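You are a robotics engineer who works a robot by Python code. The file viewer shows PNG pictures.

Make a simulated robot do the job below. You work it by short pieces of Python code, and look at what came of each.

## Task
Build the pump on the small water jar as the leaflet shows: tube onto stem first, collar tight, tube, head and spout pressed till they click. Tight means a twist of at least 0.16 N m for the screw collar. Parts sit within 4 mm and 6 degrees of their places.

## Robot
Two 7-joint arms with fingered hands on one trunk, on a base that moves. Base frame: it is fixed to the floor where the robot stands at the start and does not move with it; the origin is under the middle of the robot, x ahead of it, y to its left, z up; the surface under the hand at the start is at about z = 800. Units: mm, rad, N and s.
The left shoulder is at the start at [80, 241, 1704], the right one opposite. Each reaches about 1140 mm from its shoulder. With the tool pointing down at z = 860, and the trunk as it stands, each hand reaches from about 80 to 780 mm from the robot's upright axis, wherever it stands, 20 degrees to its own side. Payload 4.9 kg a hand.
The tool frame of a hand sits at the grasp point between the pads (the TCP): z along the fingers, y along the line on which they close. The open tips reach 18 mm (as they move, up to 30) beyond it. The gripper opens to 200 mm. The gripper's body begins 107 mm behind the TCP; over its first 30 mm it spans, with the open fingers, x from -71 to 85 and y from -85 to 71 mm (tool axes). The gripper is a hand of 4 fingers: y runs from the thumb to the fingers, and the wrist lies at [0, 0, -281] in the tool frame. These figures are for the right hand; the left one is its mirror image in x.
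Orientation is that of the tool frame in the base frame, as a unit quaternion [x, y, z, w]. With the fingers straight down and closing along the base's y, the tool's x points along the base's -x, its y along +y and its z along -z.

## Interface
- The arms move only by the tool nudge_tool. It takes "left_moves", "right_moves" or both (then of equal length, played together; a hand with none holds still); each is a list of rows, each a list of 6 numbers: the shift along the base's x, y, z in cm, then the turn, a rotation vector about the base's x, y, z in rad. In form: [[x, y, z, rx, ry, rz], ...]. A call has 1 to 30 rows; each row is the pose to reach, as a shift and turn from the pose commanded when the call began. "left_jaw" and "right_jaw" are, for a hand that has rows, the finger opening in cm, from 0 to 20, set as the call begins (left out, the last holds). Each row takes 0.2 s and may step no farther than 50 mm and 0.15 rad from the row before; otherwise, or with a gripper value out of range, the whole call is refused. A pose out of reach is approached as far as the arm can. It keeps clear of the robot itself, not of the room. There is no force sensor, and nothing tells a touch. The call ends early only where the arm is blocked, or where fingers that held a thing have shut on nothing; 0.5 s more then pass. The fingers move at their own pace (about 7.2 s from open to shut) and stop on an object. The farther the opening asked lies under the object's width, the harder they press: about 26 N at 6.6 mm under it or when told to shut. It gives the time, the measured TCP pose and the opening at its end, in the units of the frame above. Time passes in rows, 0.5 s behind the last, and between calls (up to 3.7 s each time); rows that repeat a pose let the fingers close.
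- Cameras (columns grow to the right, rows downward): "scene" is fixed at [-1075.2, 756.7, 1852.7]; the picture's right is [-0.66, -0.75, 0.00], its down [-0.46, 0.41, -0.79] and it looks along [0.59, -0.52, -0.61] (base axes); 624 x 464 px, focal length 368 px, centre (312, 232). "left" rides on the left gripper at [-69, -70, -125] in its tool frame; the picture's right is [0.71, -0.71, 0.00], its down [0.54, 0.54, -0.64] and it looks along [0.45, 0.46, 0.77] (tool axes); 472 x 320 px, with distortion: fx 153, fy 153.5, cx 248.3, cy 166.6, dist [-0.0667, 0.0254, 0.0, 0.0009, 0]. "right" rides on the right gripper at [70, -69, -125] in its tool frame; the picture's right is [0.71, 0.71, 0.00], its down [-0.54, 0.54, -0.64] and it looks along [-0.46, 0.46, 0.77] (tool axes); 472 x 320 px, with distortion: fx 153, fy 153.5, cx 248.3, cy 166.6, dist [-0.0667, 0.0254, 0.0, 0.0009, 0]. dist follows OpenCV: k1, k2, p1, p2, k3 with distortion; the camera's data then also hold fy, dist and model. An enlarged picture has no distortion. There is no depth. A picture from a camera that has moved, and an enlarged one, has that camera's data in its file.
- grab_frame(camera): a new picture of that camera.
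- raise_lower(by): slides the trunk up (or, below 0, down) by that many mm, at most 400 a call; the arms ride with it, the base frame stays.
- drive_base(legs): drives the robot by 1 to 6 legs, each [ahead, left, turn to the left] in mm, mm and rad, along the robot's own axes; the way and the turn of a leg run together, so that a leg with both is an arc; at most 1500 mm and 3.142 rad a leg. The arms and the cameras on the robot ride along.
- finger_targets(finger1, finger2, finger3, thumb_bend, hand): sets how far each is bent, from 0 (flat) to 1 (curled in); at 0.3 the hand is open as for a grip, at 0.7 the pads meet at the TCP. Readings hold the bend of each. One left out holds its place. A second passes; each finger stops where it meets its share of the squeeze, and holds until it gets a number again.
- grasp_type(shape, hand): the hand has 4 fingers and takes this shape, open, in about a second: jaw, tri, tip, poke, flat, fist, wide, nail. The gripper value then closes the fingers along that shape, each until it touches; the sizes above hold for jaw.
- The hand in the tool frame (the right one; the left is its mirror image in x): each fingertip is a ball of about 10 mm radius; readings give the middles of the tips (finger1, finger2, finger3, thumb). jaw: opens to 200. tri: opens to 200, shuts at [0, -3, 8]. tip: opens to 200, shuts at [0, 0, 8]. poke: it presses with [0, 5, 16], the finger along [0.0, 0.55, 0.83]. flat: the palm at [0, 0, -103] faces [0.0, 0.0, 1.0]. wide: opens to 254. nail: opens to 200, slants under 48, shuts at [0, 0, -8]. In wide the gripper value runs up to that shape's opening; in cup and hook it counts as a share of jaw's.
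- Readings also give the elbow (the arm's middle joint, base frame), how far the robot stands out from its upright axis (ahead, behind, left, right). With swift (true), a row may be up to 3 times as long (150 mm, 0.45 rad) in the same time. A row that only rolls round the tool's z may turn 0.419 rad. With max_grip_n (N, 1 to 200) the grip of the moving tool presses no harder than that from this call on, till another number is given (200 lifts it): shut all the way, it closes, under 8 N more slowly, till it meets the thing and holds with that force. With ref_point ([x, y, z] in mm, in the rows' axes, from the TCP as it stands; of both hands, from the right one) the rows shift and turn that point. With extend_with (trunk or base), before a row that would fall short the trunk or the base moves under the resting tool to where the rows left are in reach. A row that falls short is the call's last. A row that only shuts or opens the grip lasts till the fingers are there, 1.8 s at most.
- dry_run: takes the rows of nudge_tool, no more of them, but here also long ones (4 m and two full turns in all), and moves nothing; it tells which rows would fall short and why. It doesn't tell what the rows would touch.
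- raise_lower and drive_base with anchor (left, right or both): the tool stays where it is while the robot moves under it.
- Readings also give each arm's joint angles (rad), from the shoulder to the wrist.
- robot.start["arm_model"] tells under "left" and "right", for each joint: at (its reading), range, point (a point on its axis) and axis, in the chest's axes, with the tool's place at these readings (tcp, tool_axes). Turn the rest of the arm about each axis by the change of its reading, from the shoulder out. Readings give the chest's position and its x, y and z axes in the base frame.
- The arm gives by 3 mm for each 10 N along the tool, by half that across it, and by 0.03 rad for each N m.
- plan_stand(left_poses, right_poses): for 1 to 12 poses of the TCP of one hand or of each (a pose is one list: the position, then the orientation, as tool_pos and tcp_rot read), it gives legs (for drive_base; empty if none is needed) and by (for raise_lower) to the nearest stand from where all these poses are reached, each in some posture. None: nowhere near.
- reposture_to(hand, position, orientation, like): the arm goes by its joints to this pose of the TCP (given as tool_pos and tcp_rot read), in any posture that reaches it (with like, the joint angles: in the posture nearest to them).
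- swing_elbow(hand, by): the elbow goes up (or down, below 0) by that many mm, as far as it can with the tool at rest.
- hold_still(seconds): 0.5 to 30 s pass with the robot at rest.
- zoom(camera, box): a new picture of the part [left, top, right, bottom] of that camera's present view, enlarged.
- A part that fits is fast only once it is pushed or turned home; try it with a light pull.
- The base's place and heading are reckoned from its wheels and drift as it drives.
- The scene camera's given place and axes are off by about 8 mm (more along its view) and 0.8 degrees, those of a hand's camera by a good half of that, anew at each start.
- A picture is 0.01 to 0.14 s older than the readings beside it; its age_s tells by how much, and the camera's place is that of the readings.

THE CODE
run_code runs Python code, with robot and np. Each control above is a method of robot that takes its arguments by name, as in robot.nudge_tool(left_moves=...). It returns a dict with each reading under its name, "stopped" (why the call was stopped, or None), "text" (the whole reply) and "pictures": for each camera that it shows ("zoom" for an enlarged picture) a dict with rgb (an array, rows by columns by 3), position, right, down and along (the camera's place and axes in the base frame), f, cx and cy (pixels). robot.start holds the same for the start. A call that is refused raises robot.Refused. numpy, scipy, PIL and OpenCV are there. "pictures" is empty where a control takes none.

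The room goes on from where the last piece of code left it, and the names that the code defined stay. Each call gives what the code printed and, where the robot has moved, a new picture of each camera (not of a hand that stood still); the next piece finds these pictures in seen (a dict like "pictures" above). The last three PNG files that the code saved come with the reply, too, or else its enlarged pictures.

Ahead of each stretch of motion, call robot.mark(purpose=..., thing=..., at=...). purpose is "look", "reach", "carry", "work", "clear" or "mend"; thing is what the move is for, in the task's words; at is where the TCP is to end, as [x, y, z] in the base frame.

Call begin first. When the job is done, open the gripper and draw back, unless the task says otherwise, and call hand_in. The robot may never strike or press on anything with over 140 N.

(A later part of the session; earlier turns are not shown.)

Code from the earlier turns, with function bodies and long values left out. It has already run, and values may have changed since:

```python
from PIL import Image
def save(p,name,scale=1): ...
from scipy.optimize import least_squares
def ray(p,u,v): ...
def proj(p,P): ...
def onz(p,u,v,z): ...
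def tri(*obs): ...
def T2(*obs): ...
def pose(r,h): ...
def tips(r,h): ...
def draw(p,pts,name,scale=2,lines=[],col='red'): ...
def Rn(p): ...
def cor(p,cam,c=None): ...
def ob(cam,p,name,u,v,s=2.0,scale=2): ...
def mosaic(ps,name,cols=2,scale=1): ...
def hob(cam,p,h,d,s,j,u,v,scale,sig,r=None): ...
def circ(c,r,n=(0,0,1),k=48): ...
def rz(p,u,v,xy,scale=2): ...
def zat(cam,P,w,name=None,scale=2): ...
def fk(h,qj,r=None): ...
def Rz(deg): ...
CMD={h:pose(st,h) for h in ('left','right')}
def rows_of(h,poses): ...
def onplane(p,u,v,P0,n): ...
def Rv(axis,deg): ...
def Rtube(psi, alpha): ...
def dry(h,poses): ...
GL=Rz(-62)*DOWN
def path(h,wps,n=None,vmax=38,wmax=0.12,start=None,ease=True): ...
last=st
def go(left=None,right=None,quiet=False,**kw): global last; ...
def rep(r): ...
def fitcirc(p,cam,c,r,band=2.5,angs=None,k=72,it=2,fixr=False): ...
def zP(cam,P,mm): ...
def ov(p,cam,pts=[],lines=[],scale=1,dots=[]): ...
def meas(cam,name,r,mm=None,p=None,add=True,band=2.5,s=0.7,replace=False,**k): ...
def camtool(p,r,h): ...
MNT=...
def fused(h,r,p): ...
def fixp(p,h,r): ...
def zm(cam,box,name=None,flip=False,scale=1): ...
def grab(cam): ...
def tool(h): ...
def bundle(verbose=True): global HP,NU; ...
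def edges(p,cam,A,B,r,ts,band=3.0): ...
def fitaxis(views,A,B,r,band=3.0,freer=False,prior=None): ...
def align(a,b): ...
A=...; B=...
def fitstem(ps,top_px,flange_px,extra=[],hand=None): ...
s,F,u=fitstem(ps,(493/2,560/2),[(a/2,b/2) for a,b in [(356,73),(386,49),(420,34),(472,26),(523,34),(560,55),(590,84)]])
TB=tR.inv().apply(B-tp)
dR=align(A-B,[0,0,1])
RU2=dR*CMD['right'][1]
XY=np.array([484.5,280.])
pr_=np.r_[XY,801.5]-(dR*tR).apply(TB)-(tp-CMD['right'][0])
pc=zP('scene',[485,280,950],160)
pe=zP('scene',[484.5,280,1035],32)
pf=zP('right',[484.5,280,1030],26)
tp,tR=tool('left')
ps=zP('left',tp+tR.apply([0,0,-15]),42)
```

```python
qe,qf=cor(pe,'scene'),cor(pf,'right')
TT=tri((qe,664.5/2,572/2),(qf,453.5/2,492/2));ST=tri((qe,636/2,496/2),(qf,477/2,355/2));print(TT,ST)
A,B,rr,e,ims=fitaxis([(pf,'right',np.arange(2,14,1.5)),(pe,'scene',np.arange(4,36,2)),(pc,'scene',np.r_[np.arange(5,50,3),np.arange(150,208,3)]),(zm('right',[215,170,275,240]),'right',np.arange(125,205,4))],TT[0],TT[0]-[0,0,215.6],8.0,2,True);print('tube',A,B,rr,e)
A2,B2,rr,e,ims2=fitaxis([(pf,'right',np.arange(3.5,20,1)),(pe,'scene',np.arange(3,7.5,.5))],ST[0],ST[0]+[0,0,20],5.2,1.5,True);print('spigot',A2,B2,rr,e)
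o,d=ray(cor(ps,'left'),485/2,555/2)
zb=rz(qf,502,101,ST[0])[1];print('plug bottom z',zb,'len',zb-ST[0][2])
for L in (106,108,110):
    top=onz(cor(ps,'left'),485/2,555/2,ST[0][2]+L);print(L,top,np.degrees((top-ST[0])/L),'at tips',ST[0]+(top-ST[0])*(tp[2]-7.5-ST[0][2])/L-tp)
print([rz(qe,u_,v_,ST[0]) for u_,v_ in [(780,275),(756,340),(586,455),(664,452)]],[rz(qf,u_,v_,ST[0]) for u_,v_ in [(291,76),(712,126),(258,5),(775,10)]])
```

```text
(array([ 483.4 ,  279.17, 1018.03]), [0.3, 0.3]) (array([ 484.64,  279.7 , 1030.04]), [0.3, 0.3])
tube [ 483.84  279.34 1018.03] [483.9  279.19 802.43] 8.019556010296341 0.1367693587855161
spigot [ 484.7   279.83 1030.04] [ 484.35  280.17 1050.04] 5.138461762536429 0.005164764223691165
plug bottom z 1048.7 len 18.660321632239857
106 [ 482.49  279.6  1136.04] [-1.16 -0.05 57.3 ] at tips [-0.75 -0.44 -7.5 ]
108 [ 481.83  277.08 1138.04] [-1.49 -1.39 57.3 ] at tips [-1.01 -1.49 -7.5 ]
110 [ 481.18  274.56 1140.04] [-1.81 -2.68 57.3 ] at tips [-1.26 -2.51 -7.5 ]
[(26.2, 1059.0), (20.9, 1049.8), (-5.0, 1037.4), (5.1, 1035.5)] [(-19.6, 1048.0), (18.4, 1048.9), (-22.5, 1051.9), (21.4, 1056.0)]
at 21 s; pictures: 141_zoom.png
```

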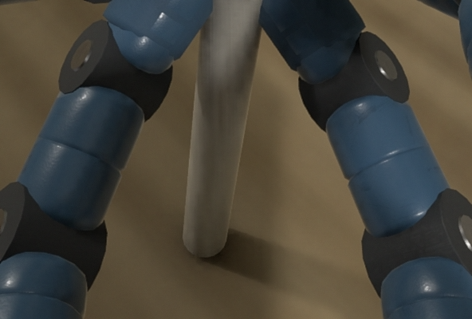

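```python
def about(h,pt,dR,shift):
    p,R=CMD[h];tp=tool(h)[0];return (p+(dR.apply(tp-pt)-(tp-pt))+shift,dR*R)
robot.mark(purpose='carry',thing='stem onto tube',at=[484.5,279.6,1071.5])
r=go(left=path('left',[about('left',ST[0],Rv([0,1,0],1.2),np.array([-1.1,-0.5,-10.8]))],3))
print(tool('left')[0])
pe=zP('scene',[484.5,280,1030],32);pf=zP('right',[484.5,280,1025],26)
save(pe,'a.png',2);save(pf,'b.png',2)
```

```text
left [ 484.4  278.8 1071.5] err [-1.6  -1.7   0.31] [-0.04 -0.37 -0.01] open 11.6 [[-14.1, 0.1, 7.2], [-0.2, 13.9, 6.8], [14.8, 0.4, 8.1], [-0.2, -15.4, 7.9]] q [1.571, 0.557, -1.936, 1.991, 0.531, -1.758, 1.014]
right [480.8 274.8 931.9] err [-0.84 -2.32  0.7 ] [-0.16  0.06  0.38] open 27.9 [[14.1, 5.5, 4.0], [2.2, 17.2, 5.3], [-14.4, -6.0, 4.8], [0.0, -18.2, 4.0]] q [1.559, -0.321, -1.719, 0.581, 2.194, -0.894, -0.616]
t 21.9 chest [3.6, 3.9, 1703.7] [-3.9, -4.7, 0.0]
[ 484.91  279.11 1071.31]
at 22 s; pictures: scene, left, a.png, b.png
```

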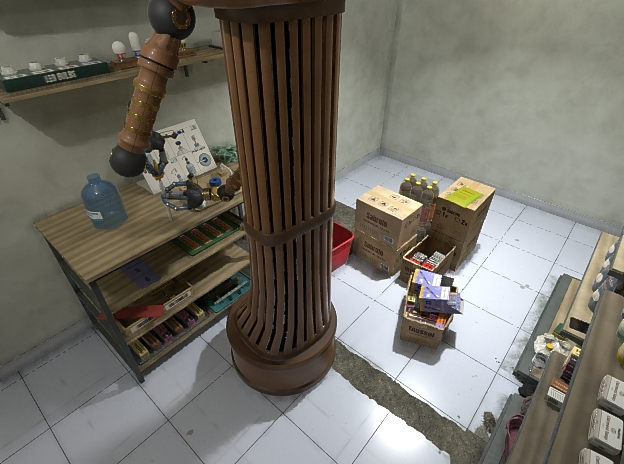

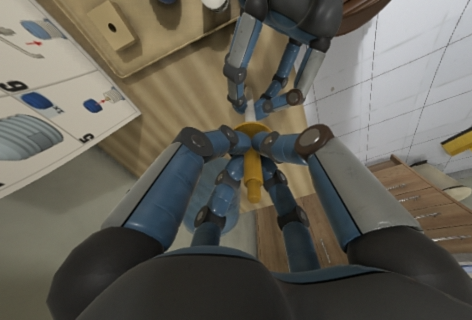

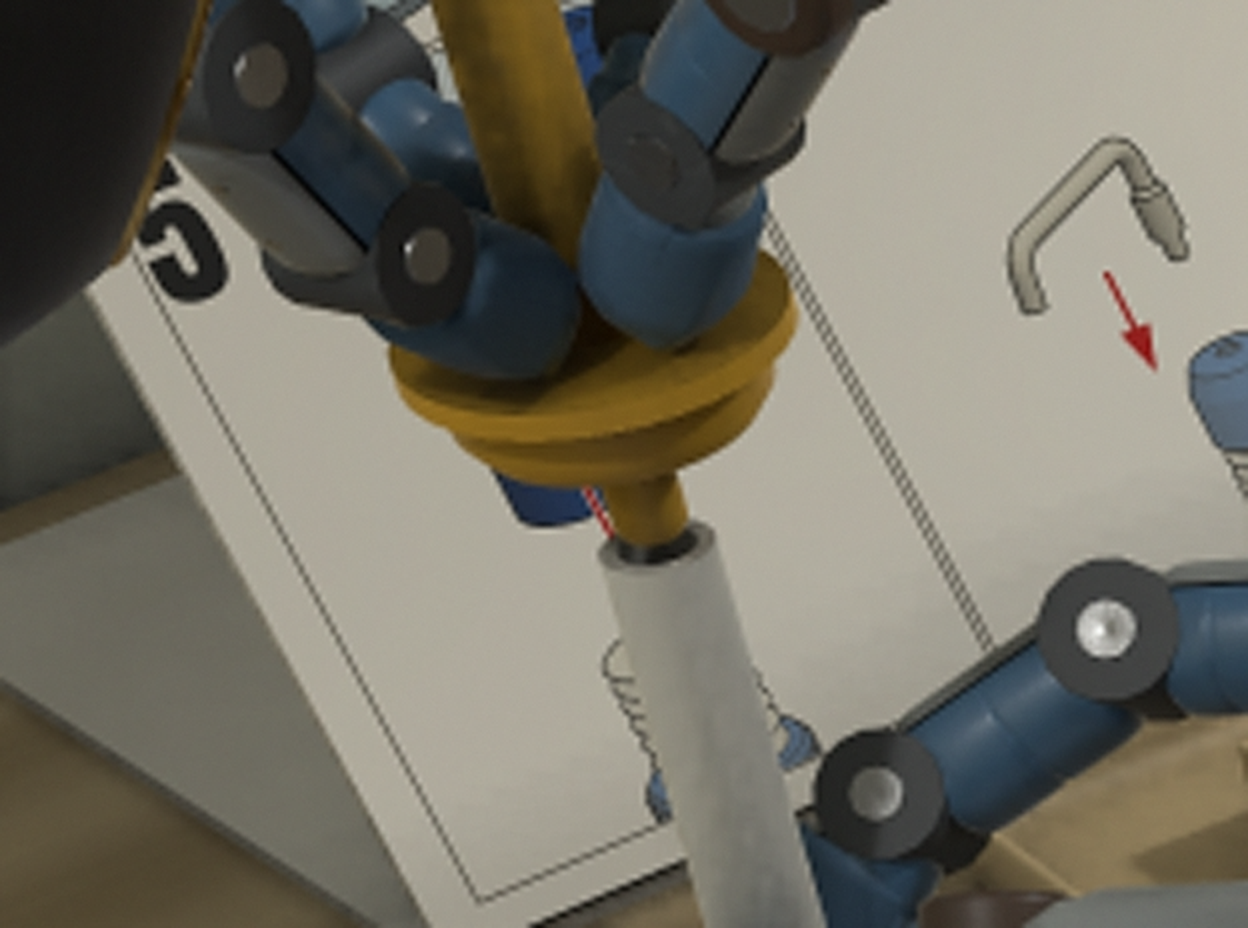

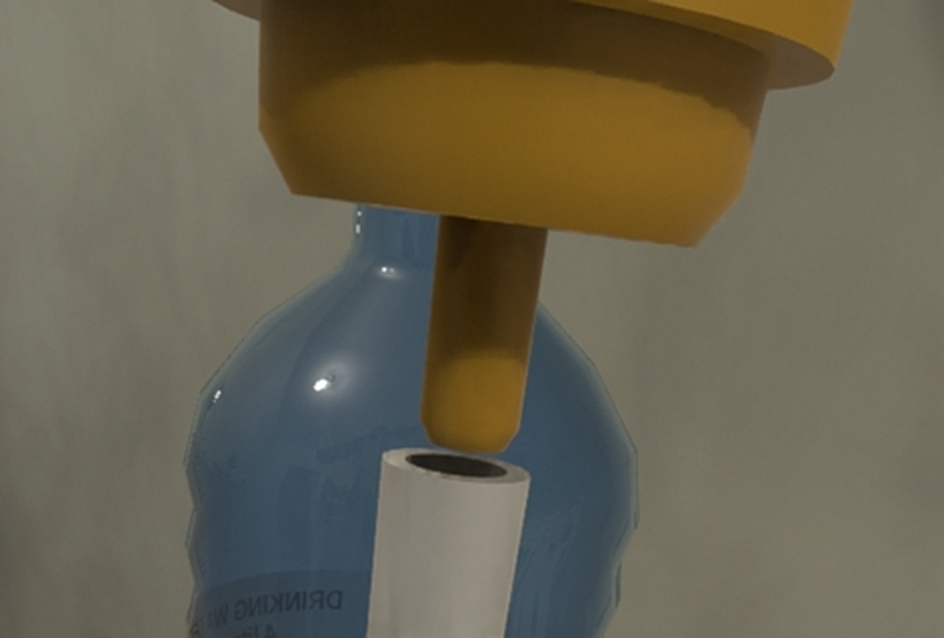

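```python
def rel(h,ds): p,R=CMD[h];return [(p+np.array(d,float),R) for d in ds]
robot.mark(purpose='work',thing='stem into tube',at=[484,279.7,1050])
r=go(left=rel('left',[(-1,.6,-.3),(-1,.6,-2),(-1,.6,-5),(-1,.6,-8),(-1,.6,-11)]))
print(tool('left')[0],tool('right')[0])
pe=zP('scene',[484.5,280,1030],32);pf=zP('right',[484.5,280,1025],26)
save(pe,'a.png',1);save(pf,'b.png',2)
```

```text
left [ 484.9  280.  1067.8] err [-0.1  -1.1   7.61] [-0.04 -0.37 -0.01] open 11.7 [[-14.1, 0.1, 7.2], [-0.2, 13.9, 6.8], [14.8, 0.4, 8.1], [0.3, -13.7, 6.4]] q [1.538, 0.609, -1.95, 1.983, 0.572, -1.716, 1.061]
right [481.7 274.1 931.3] err [ 0.06 -3.02  0.1 ] [-0.21  0.12  0.38] open 27.8 [[13.4, 6.5, 4.2], [0.9, 16.6, 5.7], [-14.4, -6.0, 4.8], [0.0, -18.2, 4.0]] q [1.573, -0.323, -1.724, 0.571, 2.187, -0.897, -0.62]
t 23.4 chest [2.5, 3.5, 1704.3] [-3.9, -4.7, 0.0]
[ 485.66  279.75 1067.88] [481.47 274.53 931.38]
at 23 s; pictures: scene, left, a.png, b.png
```

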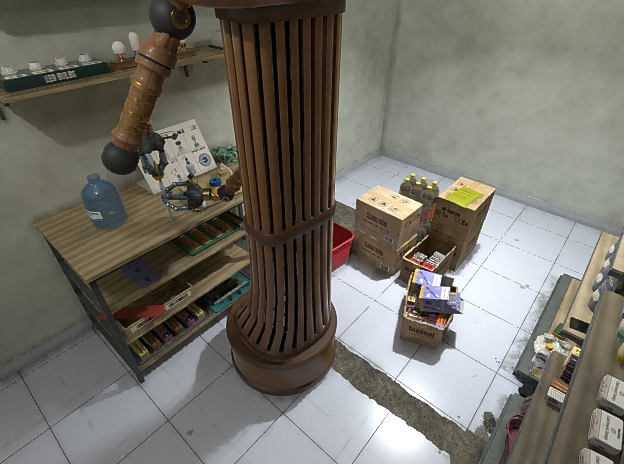

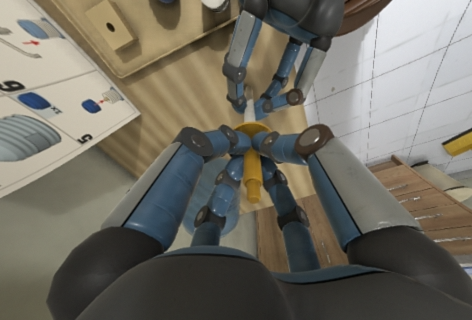

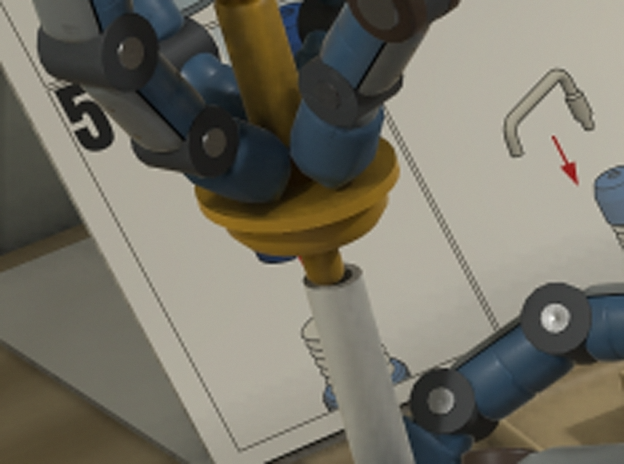

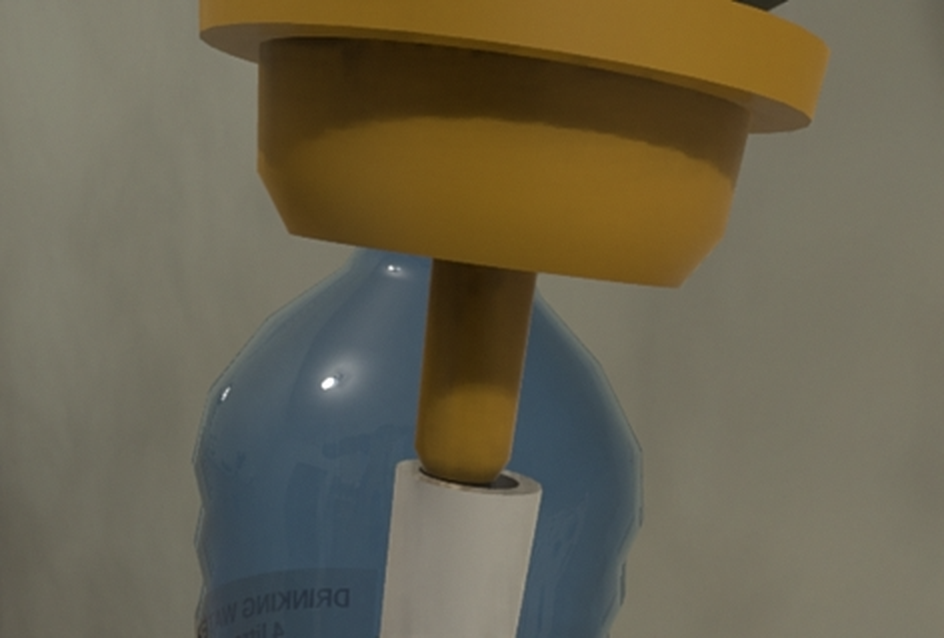

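```python
def offs(zt=1016.5,show=True):
    pe=zP('scene',[484.5,280,zt+8],22);pf=zP('right',[484.5,279.5,zt+3],16)
    A,B,r1_,e1,i1=fitaxis([(pf,'right',np.arange(2,12,1.)),(pe,'scene',np.arange(4,36,2))],[484.3,279,zt],[484.3,279,zt-30],8.0,2.5,True)
    A2,B2,r2_,e2,i2=fitaxis([(pf,'right',np.arange(3,16,1)),(pe,'scene',np.arange(3,6.5,.5))],[484.3,279.5,zt],[484.3,279.5,zt+15],5.14,2.5,True)
    print('tube',A,B,r1_,e1,'\nspig',A2,B2,r2_,e2)
    mosaic([i1[0],i2[0]],'a.png',2,1.5);ov(pe,'scene',[A,A2],scale=2).save('b.png')
    return pe,pf
pe,pf=offs()
```

```text
tube [ 485.13  277.85 1016.5 ] [484.86 277.86 986.5 ] 8.00154612354357 0.05581780873395825 
spig [ 484.76  279.02 1016.52] [ 485.87  280.61 1031.46] 5.219697807629585 0.04334094953805678
at 23 s; pictures: a.png, b.png
```

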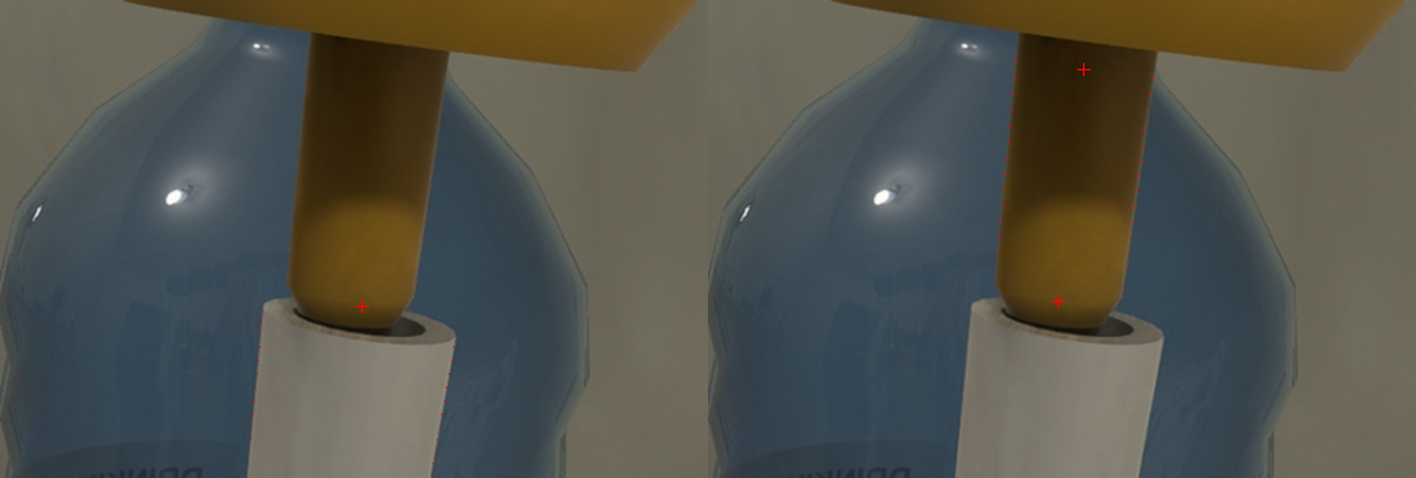

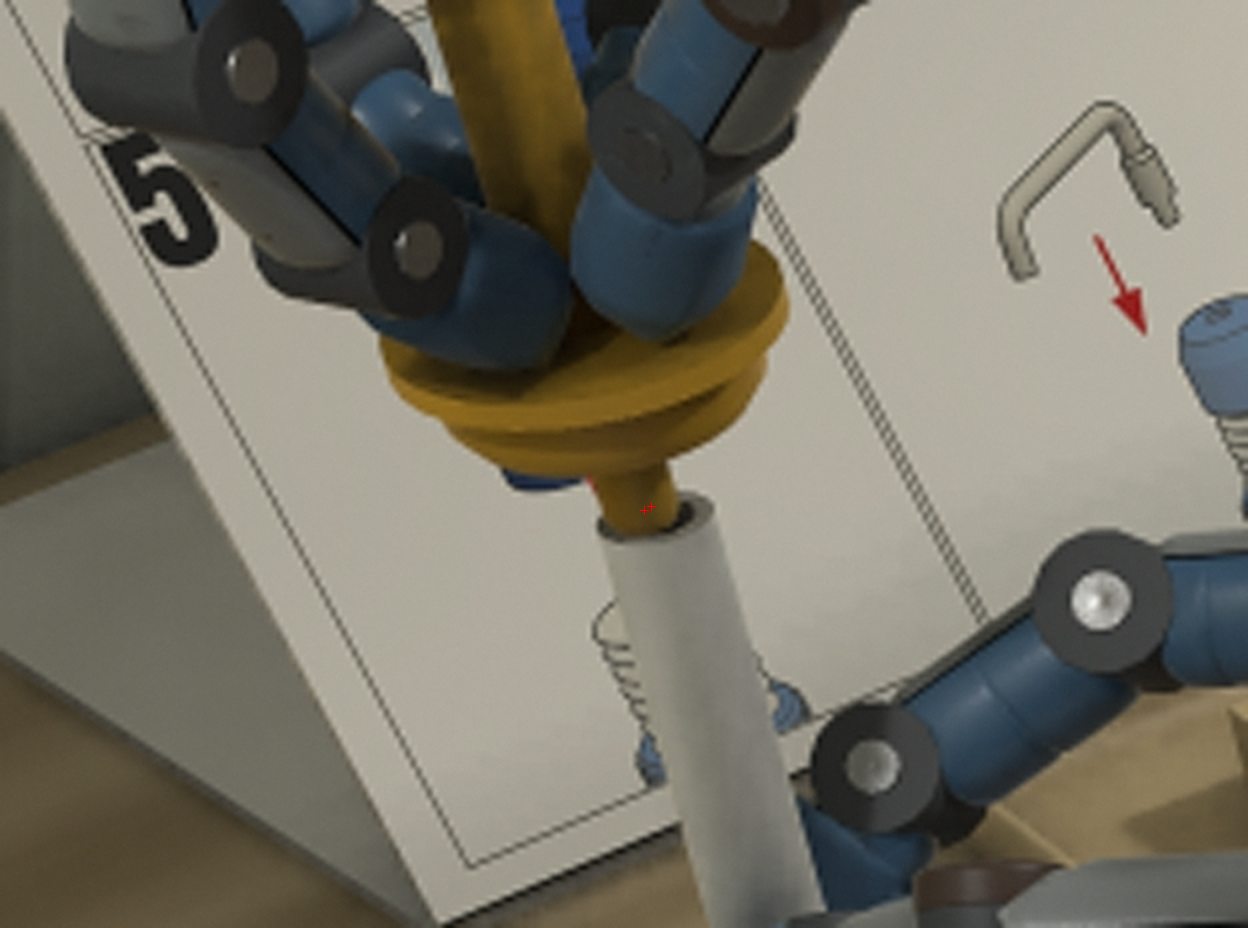

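```python
robot.mark(purpose='mend',thing='stem into tube',at=[484.3,278.6,1068])
r=go(left=rel('left',[(0,-.2,5),(0.3,-1.1,7.5)]))
print(tool('left')[0],tool('right')[0])
pe,pf=offs()
```

```text
left [ 484.6  278.6 1069.3] err [-0.7  -1.4   1.61] [ 0.06 -0.43 -0.01] open 11.1 [[-14.1, 0.1, 7.2], [-0.2, 13.9, 6.8], [14.8, 0.4, 8.1], [0.2, -15.4, 7.6]] q [1.538, 0.607, -1.951, 1.99, 0.571, -1.723, 1.066]
right [481.1 274.9 931.6] err [-0.54 -2.22  0.4 ] [-0.07  0.07  0.44] open 27.8 [[14.9, 6.3, 4.5], [0.9, 16.6, 5.7], [-14.4, -6.0, 4.8], [0.0, -18.2, 4.0]] q [1.56, -0.321, -1.721, 0.579, 2.192, -0.895, -0.616]
t 24.4 chest [3.6, 4.4, 1704.3] [-3.9, -4.7, 0.0]
[ 484.77  278.54 1069.26] [480.96 274.84 932.72]
tube [ 484.81  277.3  1016.5 ] [484.53 277.71 986.5 ] 8.022400521124169 0.07101997007736838 
spig [ 483.18  276.67 1017.09] [ 489.92  284.68 1030.37] 5.370455929537459 0.07525300969928139
at 24 s; pictures: scene, a.png, b.png
```

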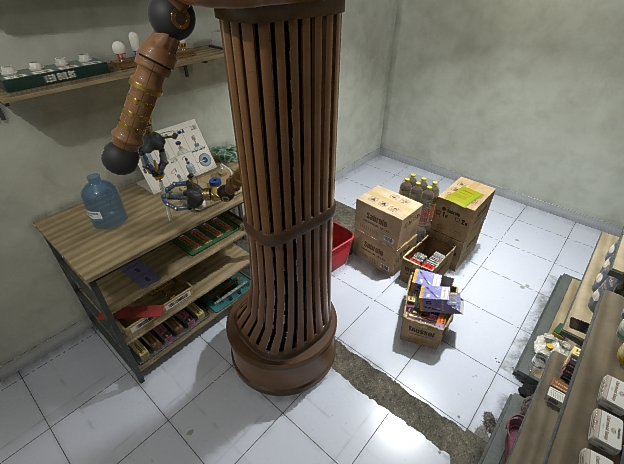

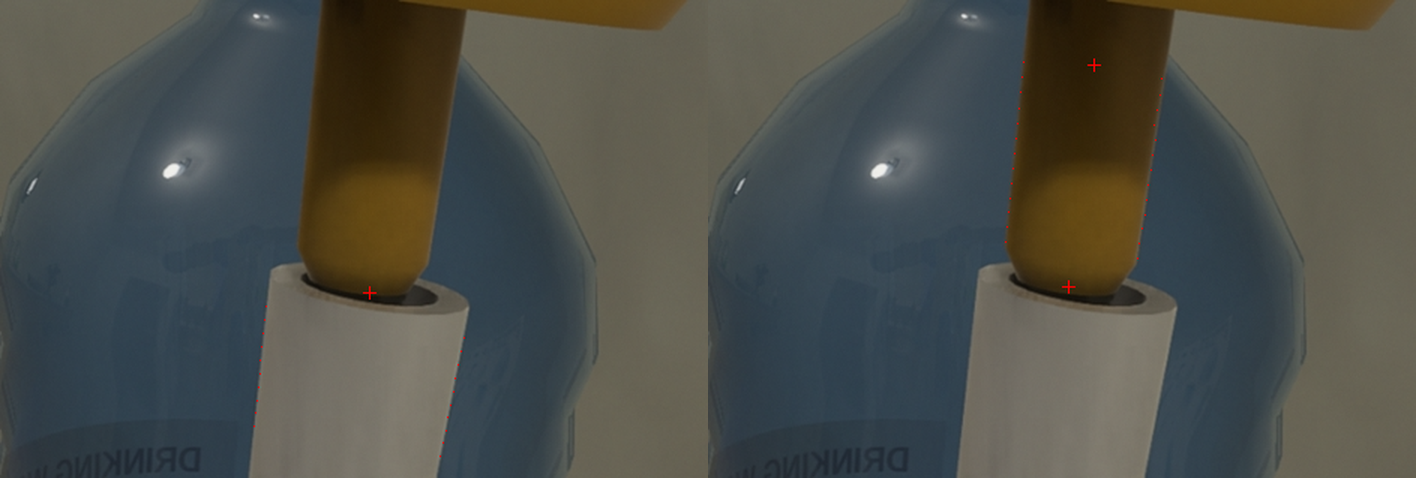

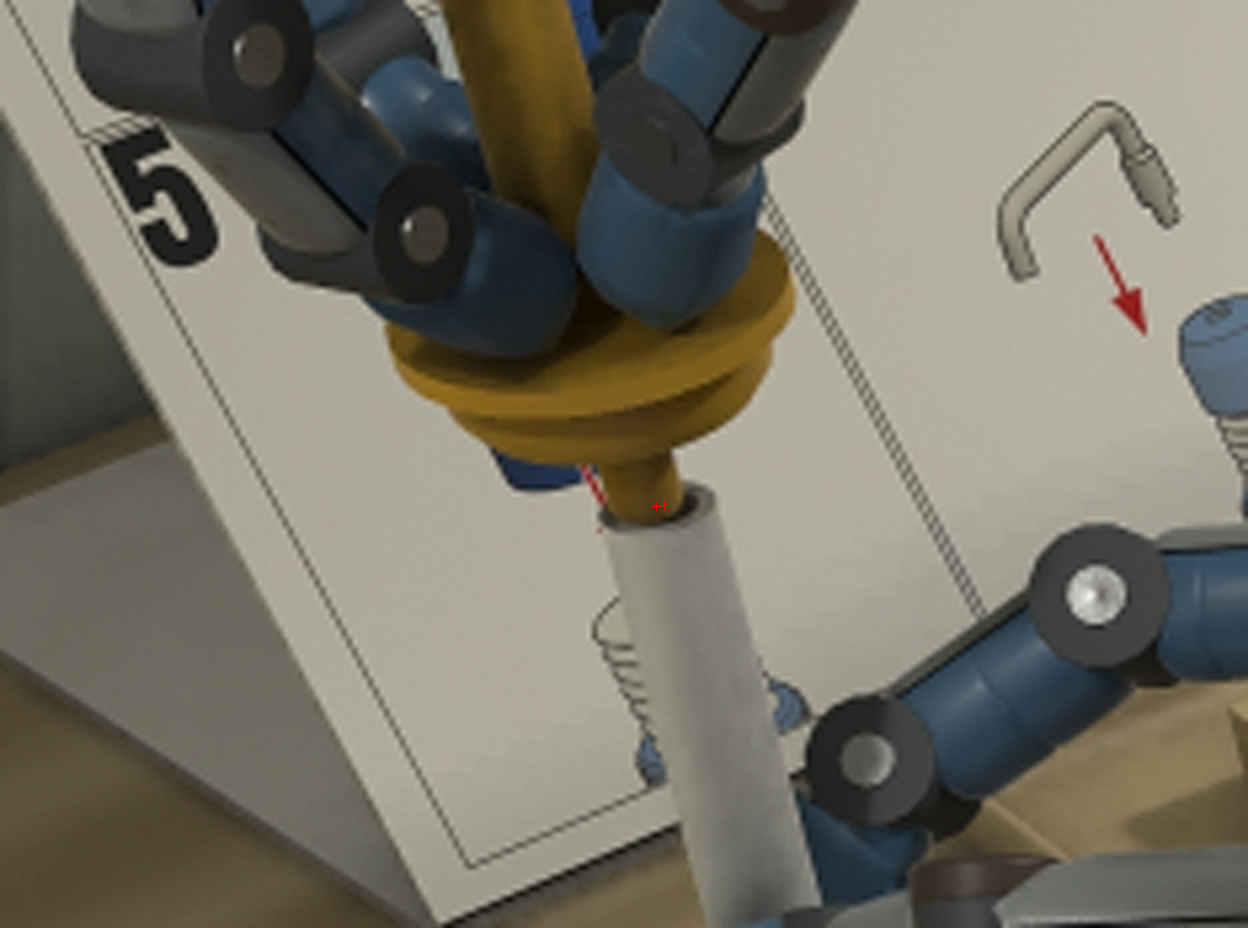

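```python
r=go(left=rel('left',[(0,0,2.3),(0,-0.9,2.3)]))
print(tool('left')[0],tool('right')[0])
def offs(zt=1017.5,gap=1.0):
    pe=zP('scene',[484.5,280,zt+8],22);pf=zP('right',[484.5,279.5,zt+3],16)
    A,B,r1_,e1,i1=fitaxis([(pf,'right',np.arange(2,12,1.)),(pe,'scene',np.arange(4,36,2))],[484.6,278,zt],[484.6,278,zt-30],8.0,2.5,True)
    A2,B2,r2_,e2,i2=fitaxis([(pf,'right',np.arange(3+gap,16,1))],[484.6,278,zt],[484.6,278,zt+15],5.2,2.5,False)
    A3,B3,r3_,e3,i3=fitaxis([(pe,'scene',np.arange(4+gap,7+gap,.5))],[484.6,278,zt],[484.6,278,zt+12],5.2,2,False)
    qf=cor(pf,'right');qe=cor(pe,'scene');n1=np.cross(A-qf['position'],[0,0,1]);n1/=np.linalg.norm(n1);n2=np.cross(A-qe['position'],[0,0,1]);n2/=np.linalg.norm(n2)
    b=[(A2-A)@n1,((A3+B3)/2-A)@n2];print('tube',A,B,'lat',b,'spigot-tube',np.linalg.solve([n1[:2],n2[:2]],b))
    mosaic([i2[0],i3[0].crop((230,170,430,320)).resize((472,354),Image.LANCZOS)],'a.png',2,1.5)
offs()
```

```text
left [ 483.6  277.5 1070.1] err [-1.7  -1.6   0.11] [-0.14 -0.32 -0.  ] open 11.2 [[-14.1, 0.1, 7.2], [-0.2, 13.9, 6.8], [14.8, 0.4, 8.1], [0.2, -15.4, 7.6]] q [1.539, 0.609, -1.951, 1.993, 0.572, -1.724, 1.066]
right [481.3 275.3 931.8] err [-0.34 -1.82  0.6 ] [-0.09  0.04  0.25] open 27.9 [[14.9, 6.3, 4.5], [0.9, 16.6, 5.7], [-14.4, -6.0, 4.8], [0.0, -18.2, 4.0]] q [1.56, -0.321, -1.721, 0.579, 2.192, -0.895, -0.616]
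t 25.2 chest [3.7, 4.5, 1704.4] [-3.9, -4.7, 0.0]
[ 483.85  277.52 1070.79] [481.25 275.14 932.92]
tube [ 484.95  278.34 1017.5 ] [484.62 278.4  987.5 ] lat [np.float64(-0.18828213811747307), np.float64(0.3253048644836868)] spigot-tube [-0.44 -0.21]
at 25 s; pictures: scene, a.png
```

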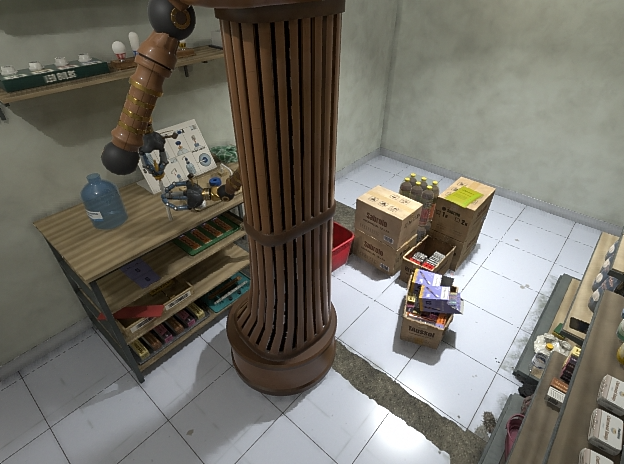

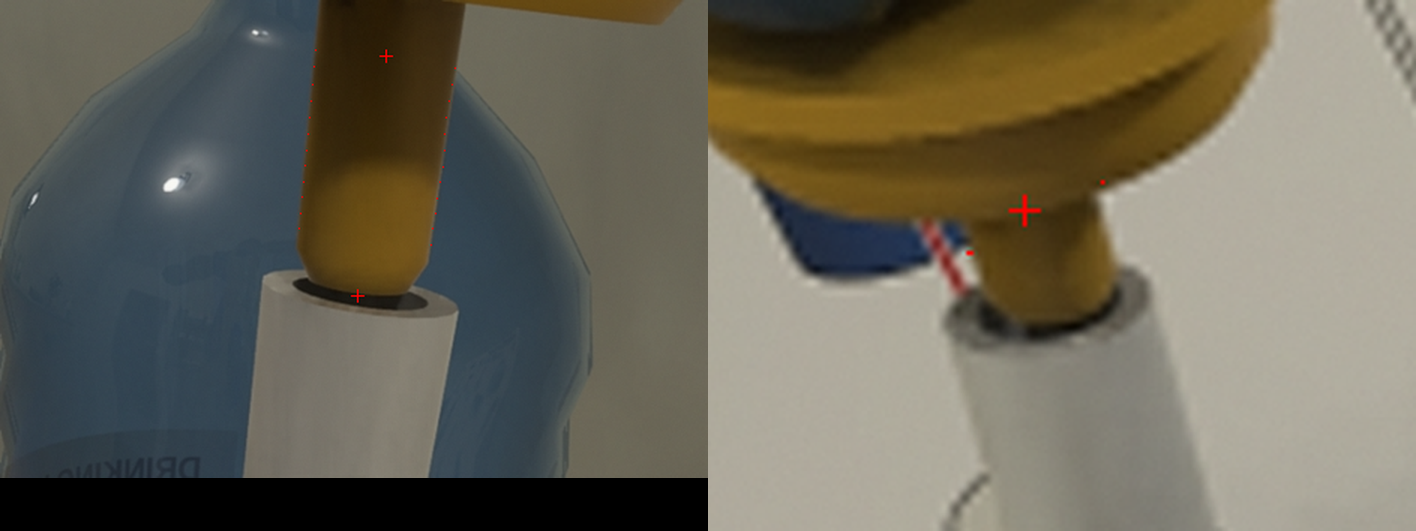

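```python
robot.mark(purpose='work',thing='stem into tube',at=[484,277.7,1050])
r=go(left=rel('left',[(.25,.05,-1),(.25,.05,-3),(.25,.05,-5),(.25,.05,-7)]))
print(tool('left')[0],tool('right')[0])
def look2():
    pe=zP('scene',[484.5,280,1025],22);pf=zP('right',[484.5,279.5,1022],24);mosaic([pf,pe],'a.png',2,1.2)
look2()
```

```text
left [ 484.6  277.5 1067.9] err [-0.95 -1.65  4.91] [-0.14 -0.32 -0.  ] open 11.8 [[-14.1, 0.1, 7.2], [-0.2, 13.9, 6.8], [14.8, 0.4, 8.1], [0.0, -14.1, 7.2]] q [1.536, 0.606, -1.95, 1.983, 0.571, -1.717, 1.063]
right [480.6 276.3 931.3] err [-1.04 -0.82  0.1 ] [-0.3   0.11  0.32] open 27.8 [[14.9, 6.3, 4.5], [0.9, 16.6, 5.7], [-14.4, -6.0, 4.8], [0.0, -18.2, 4.0]] q [1.569, -0.323, -1.724, 0.574, 2.189, -0.895, -0.618]
t 26.6 chest [3.1, 4.2, 1704.5] [-3.9, -4.7, 0.0]
[ 485.82  277.56 1067.3 ] [480.83 274.67 931.34]
at 27 s; pictures: scene, a.png
```

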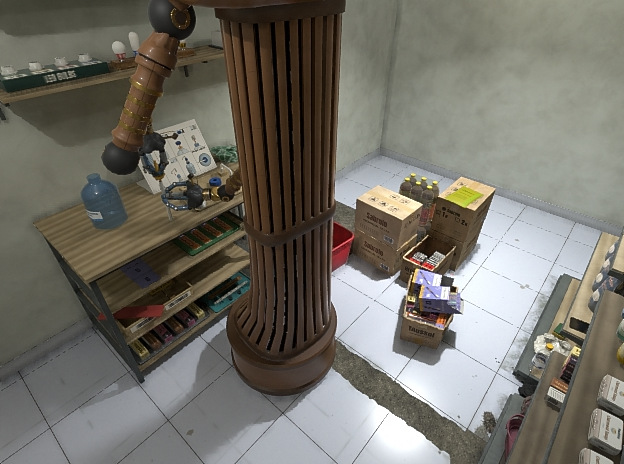

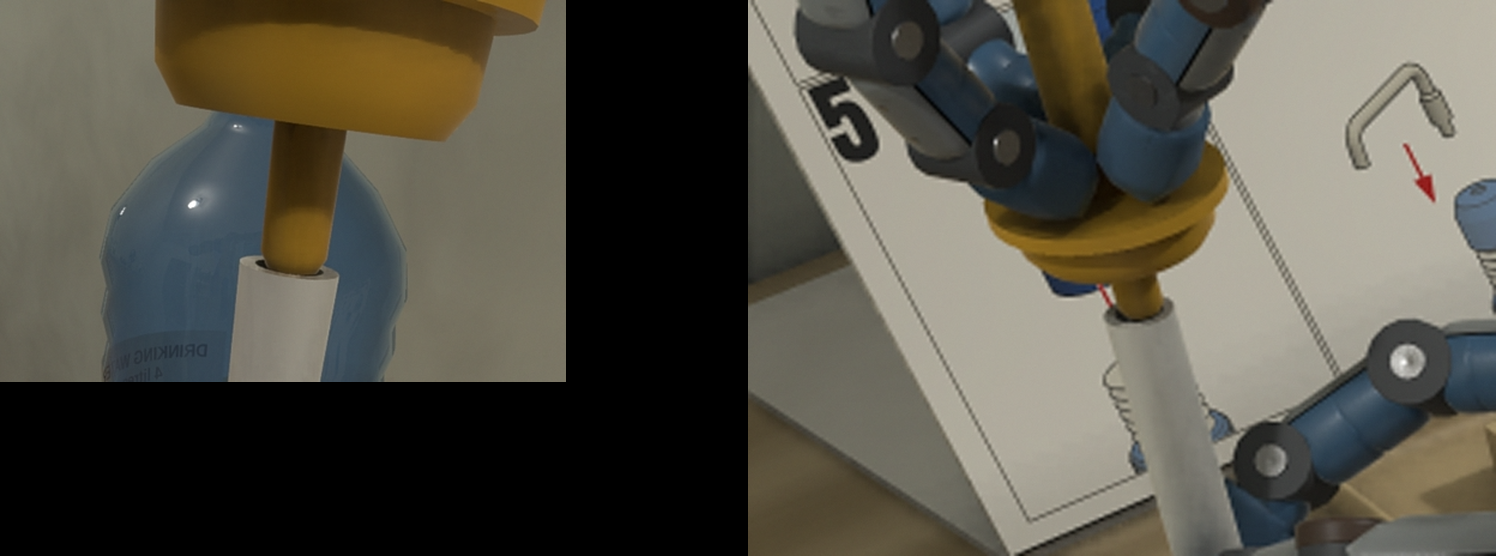

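```python
offs(1016,-1)
```

```text
tube [ 484.84  278.27 1016.  ] [484.44 278.23 986.  ] lat [np.float64(0.42494509580548945), np.float64(0.8475893574873303)] spigot-tube [-0.17 -0.83]
at 27 s; pictures: a.png
```

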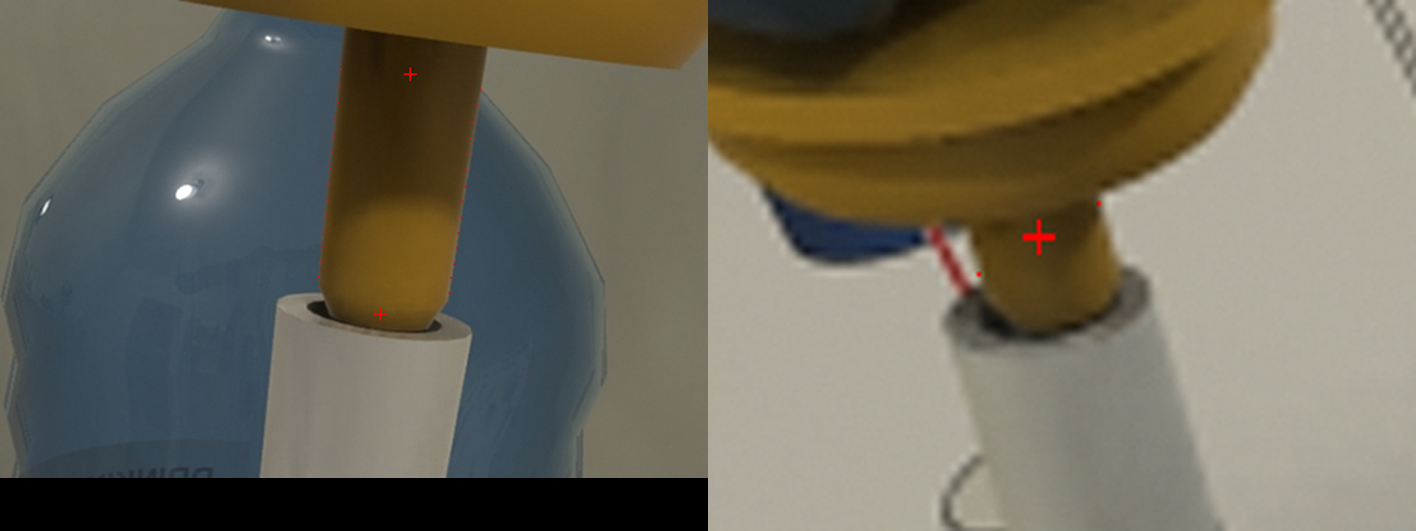

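```python
r=go(left=rel('left',[(.1,.8,1.5),(.2,1.6,1.5),(.3,2.3,1.5),(.3,2.3,0.5)]))
print(tool('left')[0],tool('right')[0])
offs(1016,-1)
```

```text
left [ 484.9  277.7 1068.4] err [-0.95 -3.75  4.91] [-0.2  -0.41 -0.  ] open 11.8 [[-14.1, 0.1, 7.2], [-0.2, 13.9, 6.8], [14.8, 0.4, 8.1], [0.0, -14.1, 7.2]] q [1.541, 0.607, -1.953, 1.986, 0.572, -1.716, 1.061]
right [480.2 276.7 931.3] err [-1.44 -0.42  0.1 ] [-0.48  0.02  0.28] open 27.8 [[14.9, 6.3, 4.5], [0.9, 16.6, 5.7], [-14.4, -6.0, 4.8], [0.0, -18.2, 4.0]] q [1.566, -0.321, -1.723, 0.574, 2.189, -0.894, -0.62]
t 27.9 chest [3.2, 4.4, 1704.4] [-3.9, -4.7, 0.0]
[ 485.08  277.78 1068.61] [480.49 274.97 931.3 ]
tube [ 484.42  279.28 1016.  ] [483.83 278.74 986.  ] lat [np.float64(0.364249607565803), np.float64(0.40859538416370406)] spigot-tube [ 0.09 -0.45]
at 28 s; pictures: scene, a.png
```

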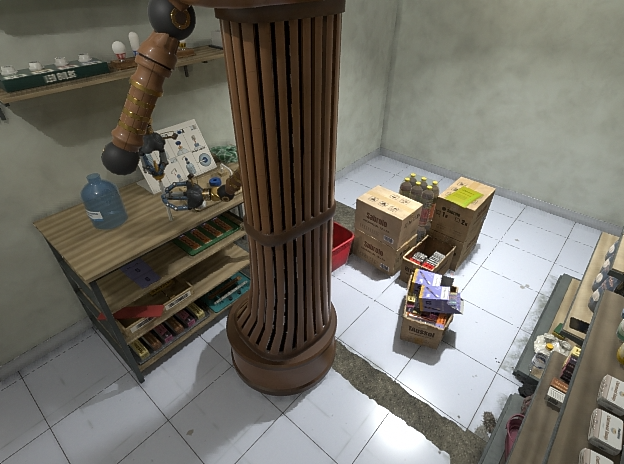

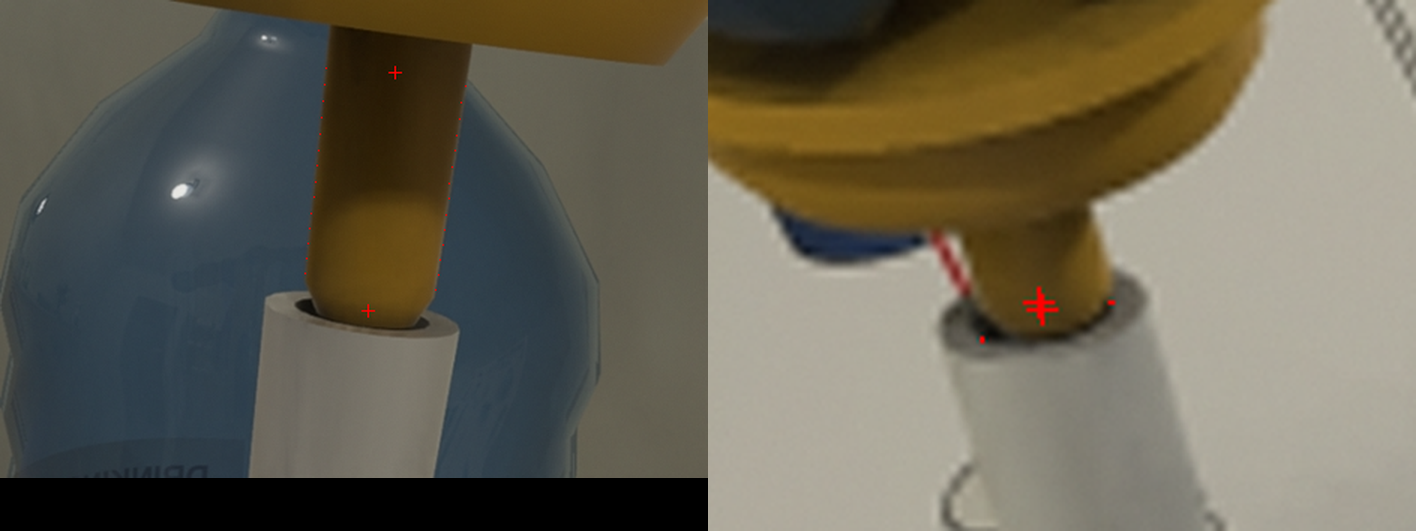

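```python
r=go(left=rel('left',[(0,-.2,2.0),(0,-.3,3.2)]))
print(tool('left')[0],tool('right')[0])
offs(1016.5,0)
```

```text
left [ 485.3  279.3 1069.6] err [-0.55 -1.85  2.91] [-0.2  -0.41 -0.  ] open 11.7 [[-14.1, 0.1, 7.2], [-0.2, 13.9, 6.8], [14.8, 0.4, 8.1], [0.0, -14.1, 7.2]] q [1.541, 0.609, -1.951, 1.988, 0.574, -1.719, 1.061]
right [481.2 276.2 930.7] err [-0.44 -0.92 -0.5 ] [-0.36 -0.06  0.15] open 27.8 [[14.9, 6.3, 4.5], [1.6, 16.5, 4.9], [-14.4, -6.0, 4.8], [0.0, -18.2, 4.0]] q [1.562, -0.321, -1.721, 0.579, 2.19, -0.894, -0.618]
t 28.8 chest [3.6, 4.6, 1704.4] [-3.9, -4.7, 0.0]
[ 485.46  279.42 1069.15] [481.18 275.81 931.31]
tube [ 484.91  280.05 1016.5 ] [483.71 278.91 986.51] lat [np.float64(0.31281812718753665), np.float64(0.8238597831014368)] spigot-tube [-0.27 -0.78]
at 29 s; pictures: scene, a.png
```

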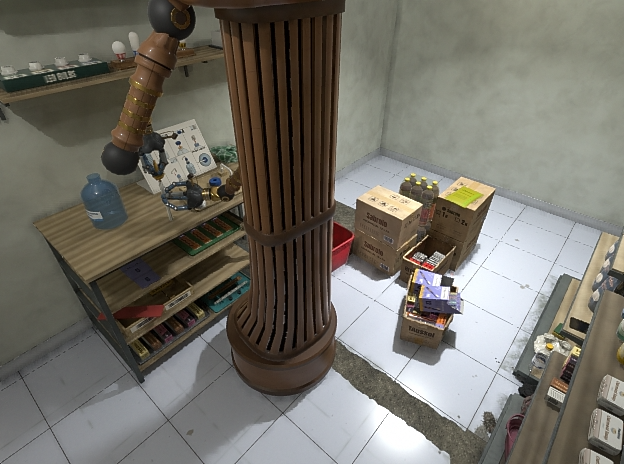

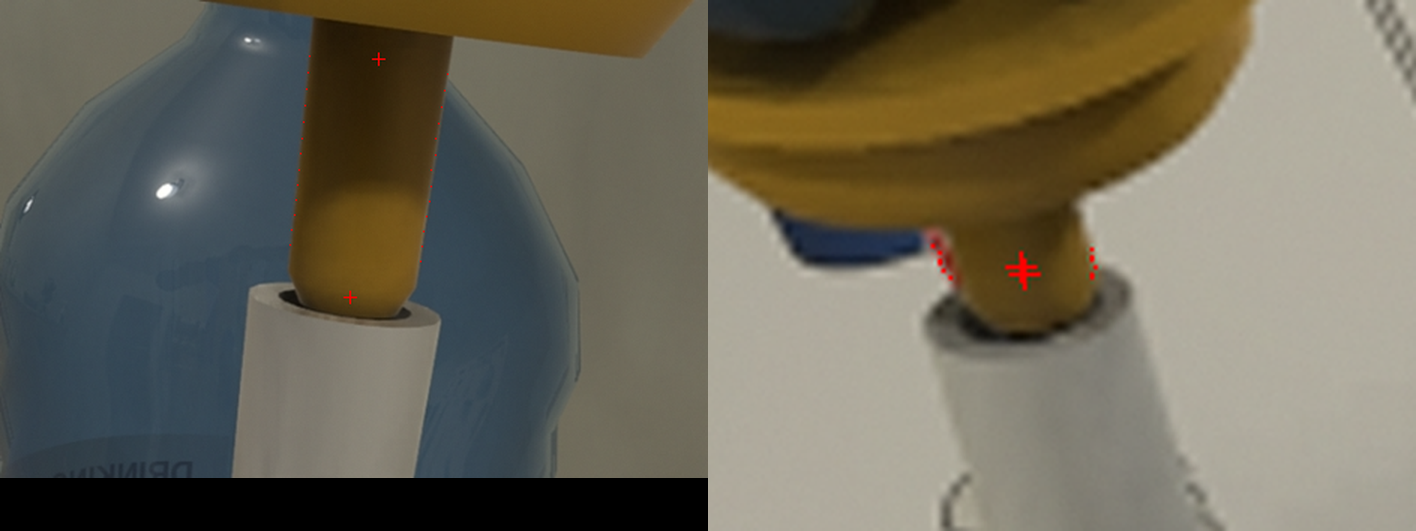

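```python
r=go(left=rel('left',[(0,0,-2),(0,0,-4),(0,0,-5.5),(0,0,-7)]))
print(tool('left')[0],tool('right')[0])
offs(1016,0)
```

```text
left [ 485.1  279.7 1068.4] err [-0.75 -1.45  8.71] [-0.2  -0.41 -0.  ] open 11.8 [[-14.1, 0.1, 7.2], [-0.2, 13.9, 6.8], [14.8, 0.4, 8.1], [0.0, -14.1, 7.2]] q [1.539, 0.607, -1.951, 1.983, 0.572, -1.716, 1.061]
right [481.1 274.7 930.5] err [-0.54 -2.42 -0.7 ] [-0.35  0.16  0.31] open 27.8 [[14.9, 6.3, 4.5], [0.7, 16.9, 5.6], [-14.4, -6.0, 4.8], [0.0, -18.2, 4.0]] q [1.569, -0.323, -1.724, 0.572, 2.187, -0.894, -0.618]
t 30.1 chest [2.6, 2.6, 1705.1] [-3.9, -4.7, 0.0]
[ 485.14  279.18 1068.32] [480.84 274.85 930.89]
tube [ 484.75  278.76 1016.  ] [484.46 278.6  986.  ] lat [np.float64(0.37703603499155447), np.float64(0.45656537008137543)] spigot-tube [ 0.06 -0.5 ]
at 30 s; pictures: scene, a.png
```

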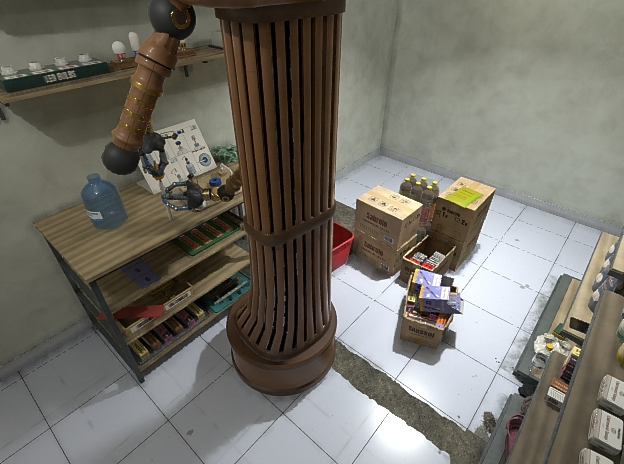

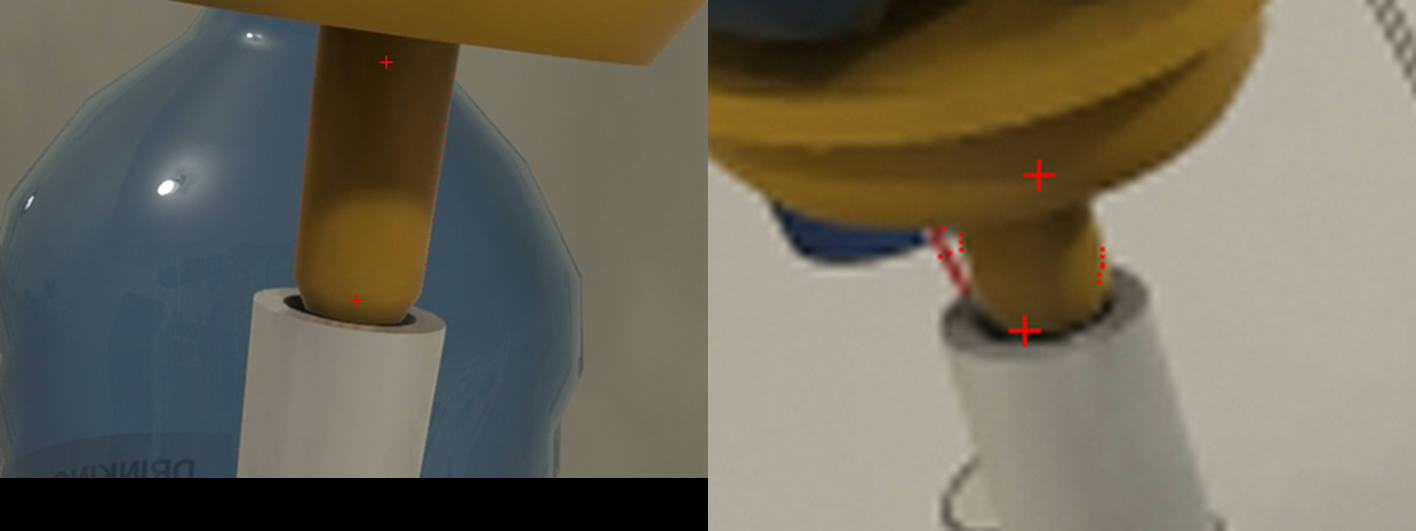

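```python
robot.mark(purpose='mend',thing='stem into tube',at=[484.8,278.3,1069.5])
r=go(left=rel('left',[(0,-.3,5),(-.1,-1.0,9.5)]))
print(tool('left')[0],tool('right')[0])
def avgzoom(cam,P,mm,n=4):
    ps=[zP(cam,P,mm) for _ in range(n)];p=ps[0];p['rgb']=np.mean([x['rgb'] for x in ps],0).astype(np.uint8);return p
def offs(zt=1017.5,gap=0):
    pe=avgzoom('scene',[484.5,280,1025],22);pf=zP('right',[484.5,279.5,1020],16)
    A,B,r1_,e1,i1=fitaxis([(pf,'right',np.arange(2,12,1.)),(pe,'scene',np.arange(4,36,1))],[484.6,278.5,zt],[484.6,278.5,zt-30],8.0,2.5,True)
    A2,B2,r2_,e2,i2=fitaxis([(pf,'right',np.arange(3+gap,16,1))],A,A+[0,0,15],5.2,2.5,False)
    qf=cor(pf,'right');n1=np.cross(A-qf['position'],[0,0,1]);n1/=np.linalg.norm(n1)
    print('tube',A,B,'lat right',(A2-A)@n1,'rel tilt',np.degrees(((B2-A2)/15-(A-B)/30)@n1))
    i3=ov(pe,'scene',[],[circ(A+[0,0,3+gap],5.2)[::1]],4).crop((250*4,200*4,400*4,310*4));i4=ov(pe,'scene',[],[],4).crop((250*4,200*4,400*4,310*4))
    mosaic([ov(pf,'right',scale=1.4),i4,i3],'a.png',2,1)
offs(1017,0)
```

```text
left [ 484.3  278.2 1071.1] err [-1.45 -1.95  1.91] [-0.14 -0.32 -0.  ] open 11.7 [[-14.1, 0.1, 7.2], [-0.2, 13.9, 6.8], [14.8, 0.4, 8.1], [0.0, -14.1, 7.2]] q [1.539, 0.607, -1.95, 1.99, 0.572, -1.723, 1.063]
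right [480.2 276.  932.4] err [-1.44 -1.12  1.2 ] [-0.08 -0.04  0.19] open 27.9 [[14.9, 6.3, 4.5], [1.7, 16.9, 5.0], [-14.4, -6.0, 4.8], [0.0, -18.2, 4.0]] q [1.557, -0.321, -1.719, 0.583, 2.194, -0.894, -0.616]
t 30.9 chest [3.6, 3.6, 1704.4] [-3.9, -4.7, 0.0]
[ 484.78  278.58 1070.53] [480.83 275.06 932.83]
tube [ 484.87  278.87 1017.  ] [484.9  279.34 987.  ] lat right 0.16371412130311855 rel tilt -1.067023885676774
at 31 s; pictures: scene, a.png
```

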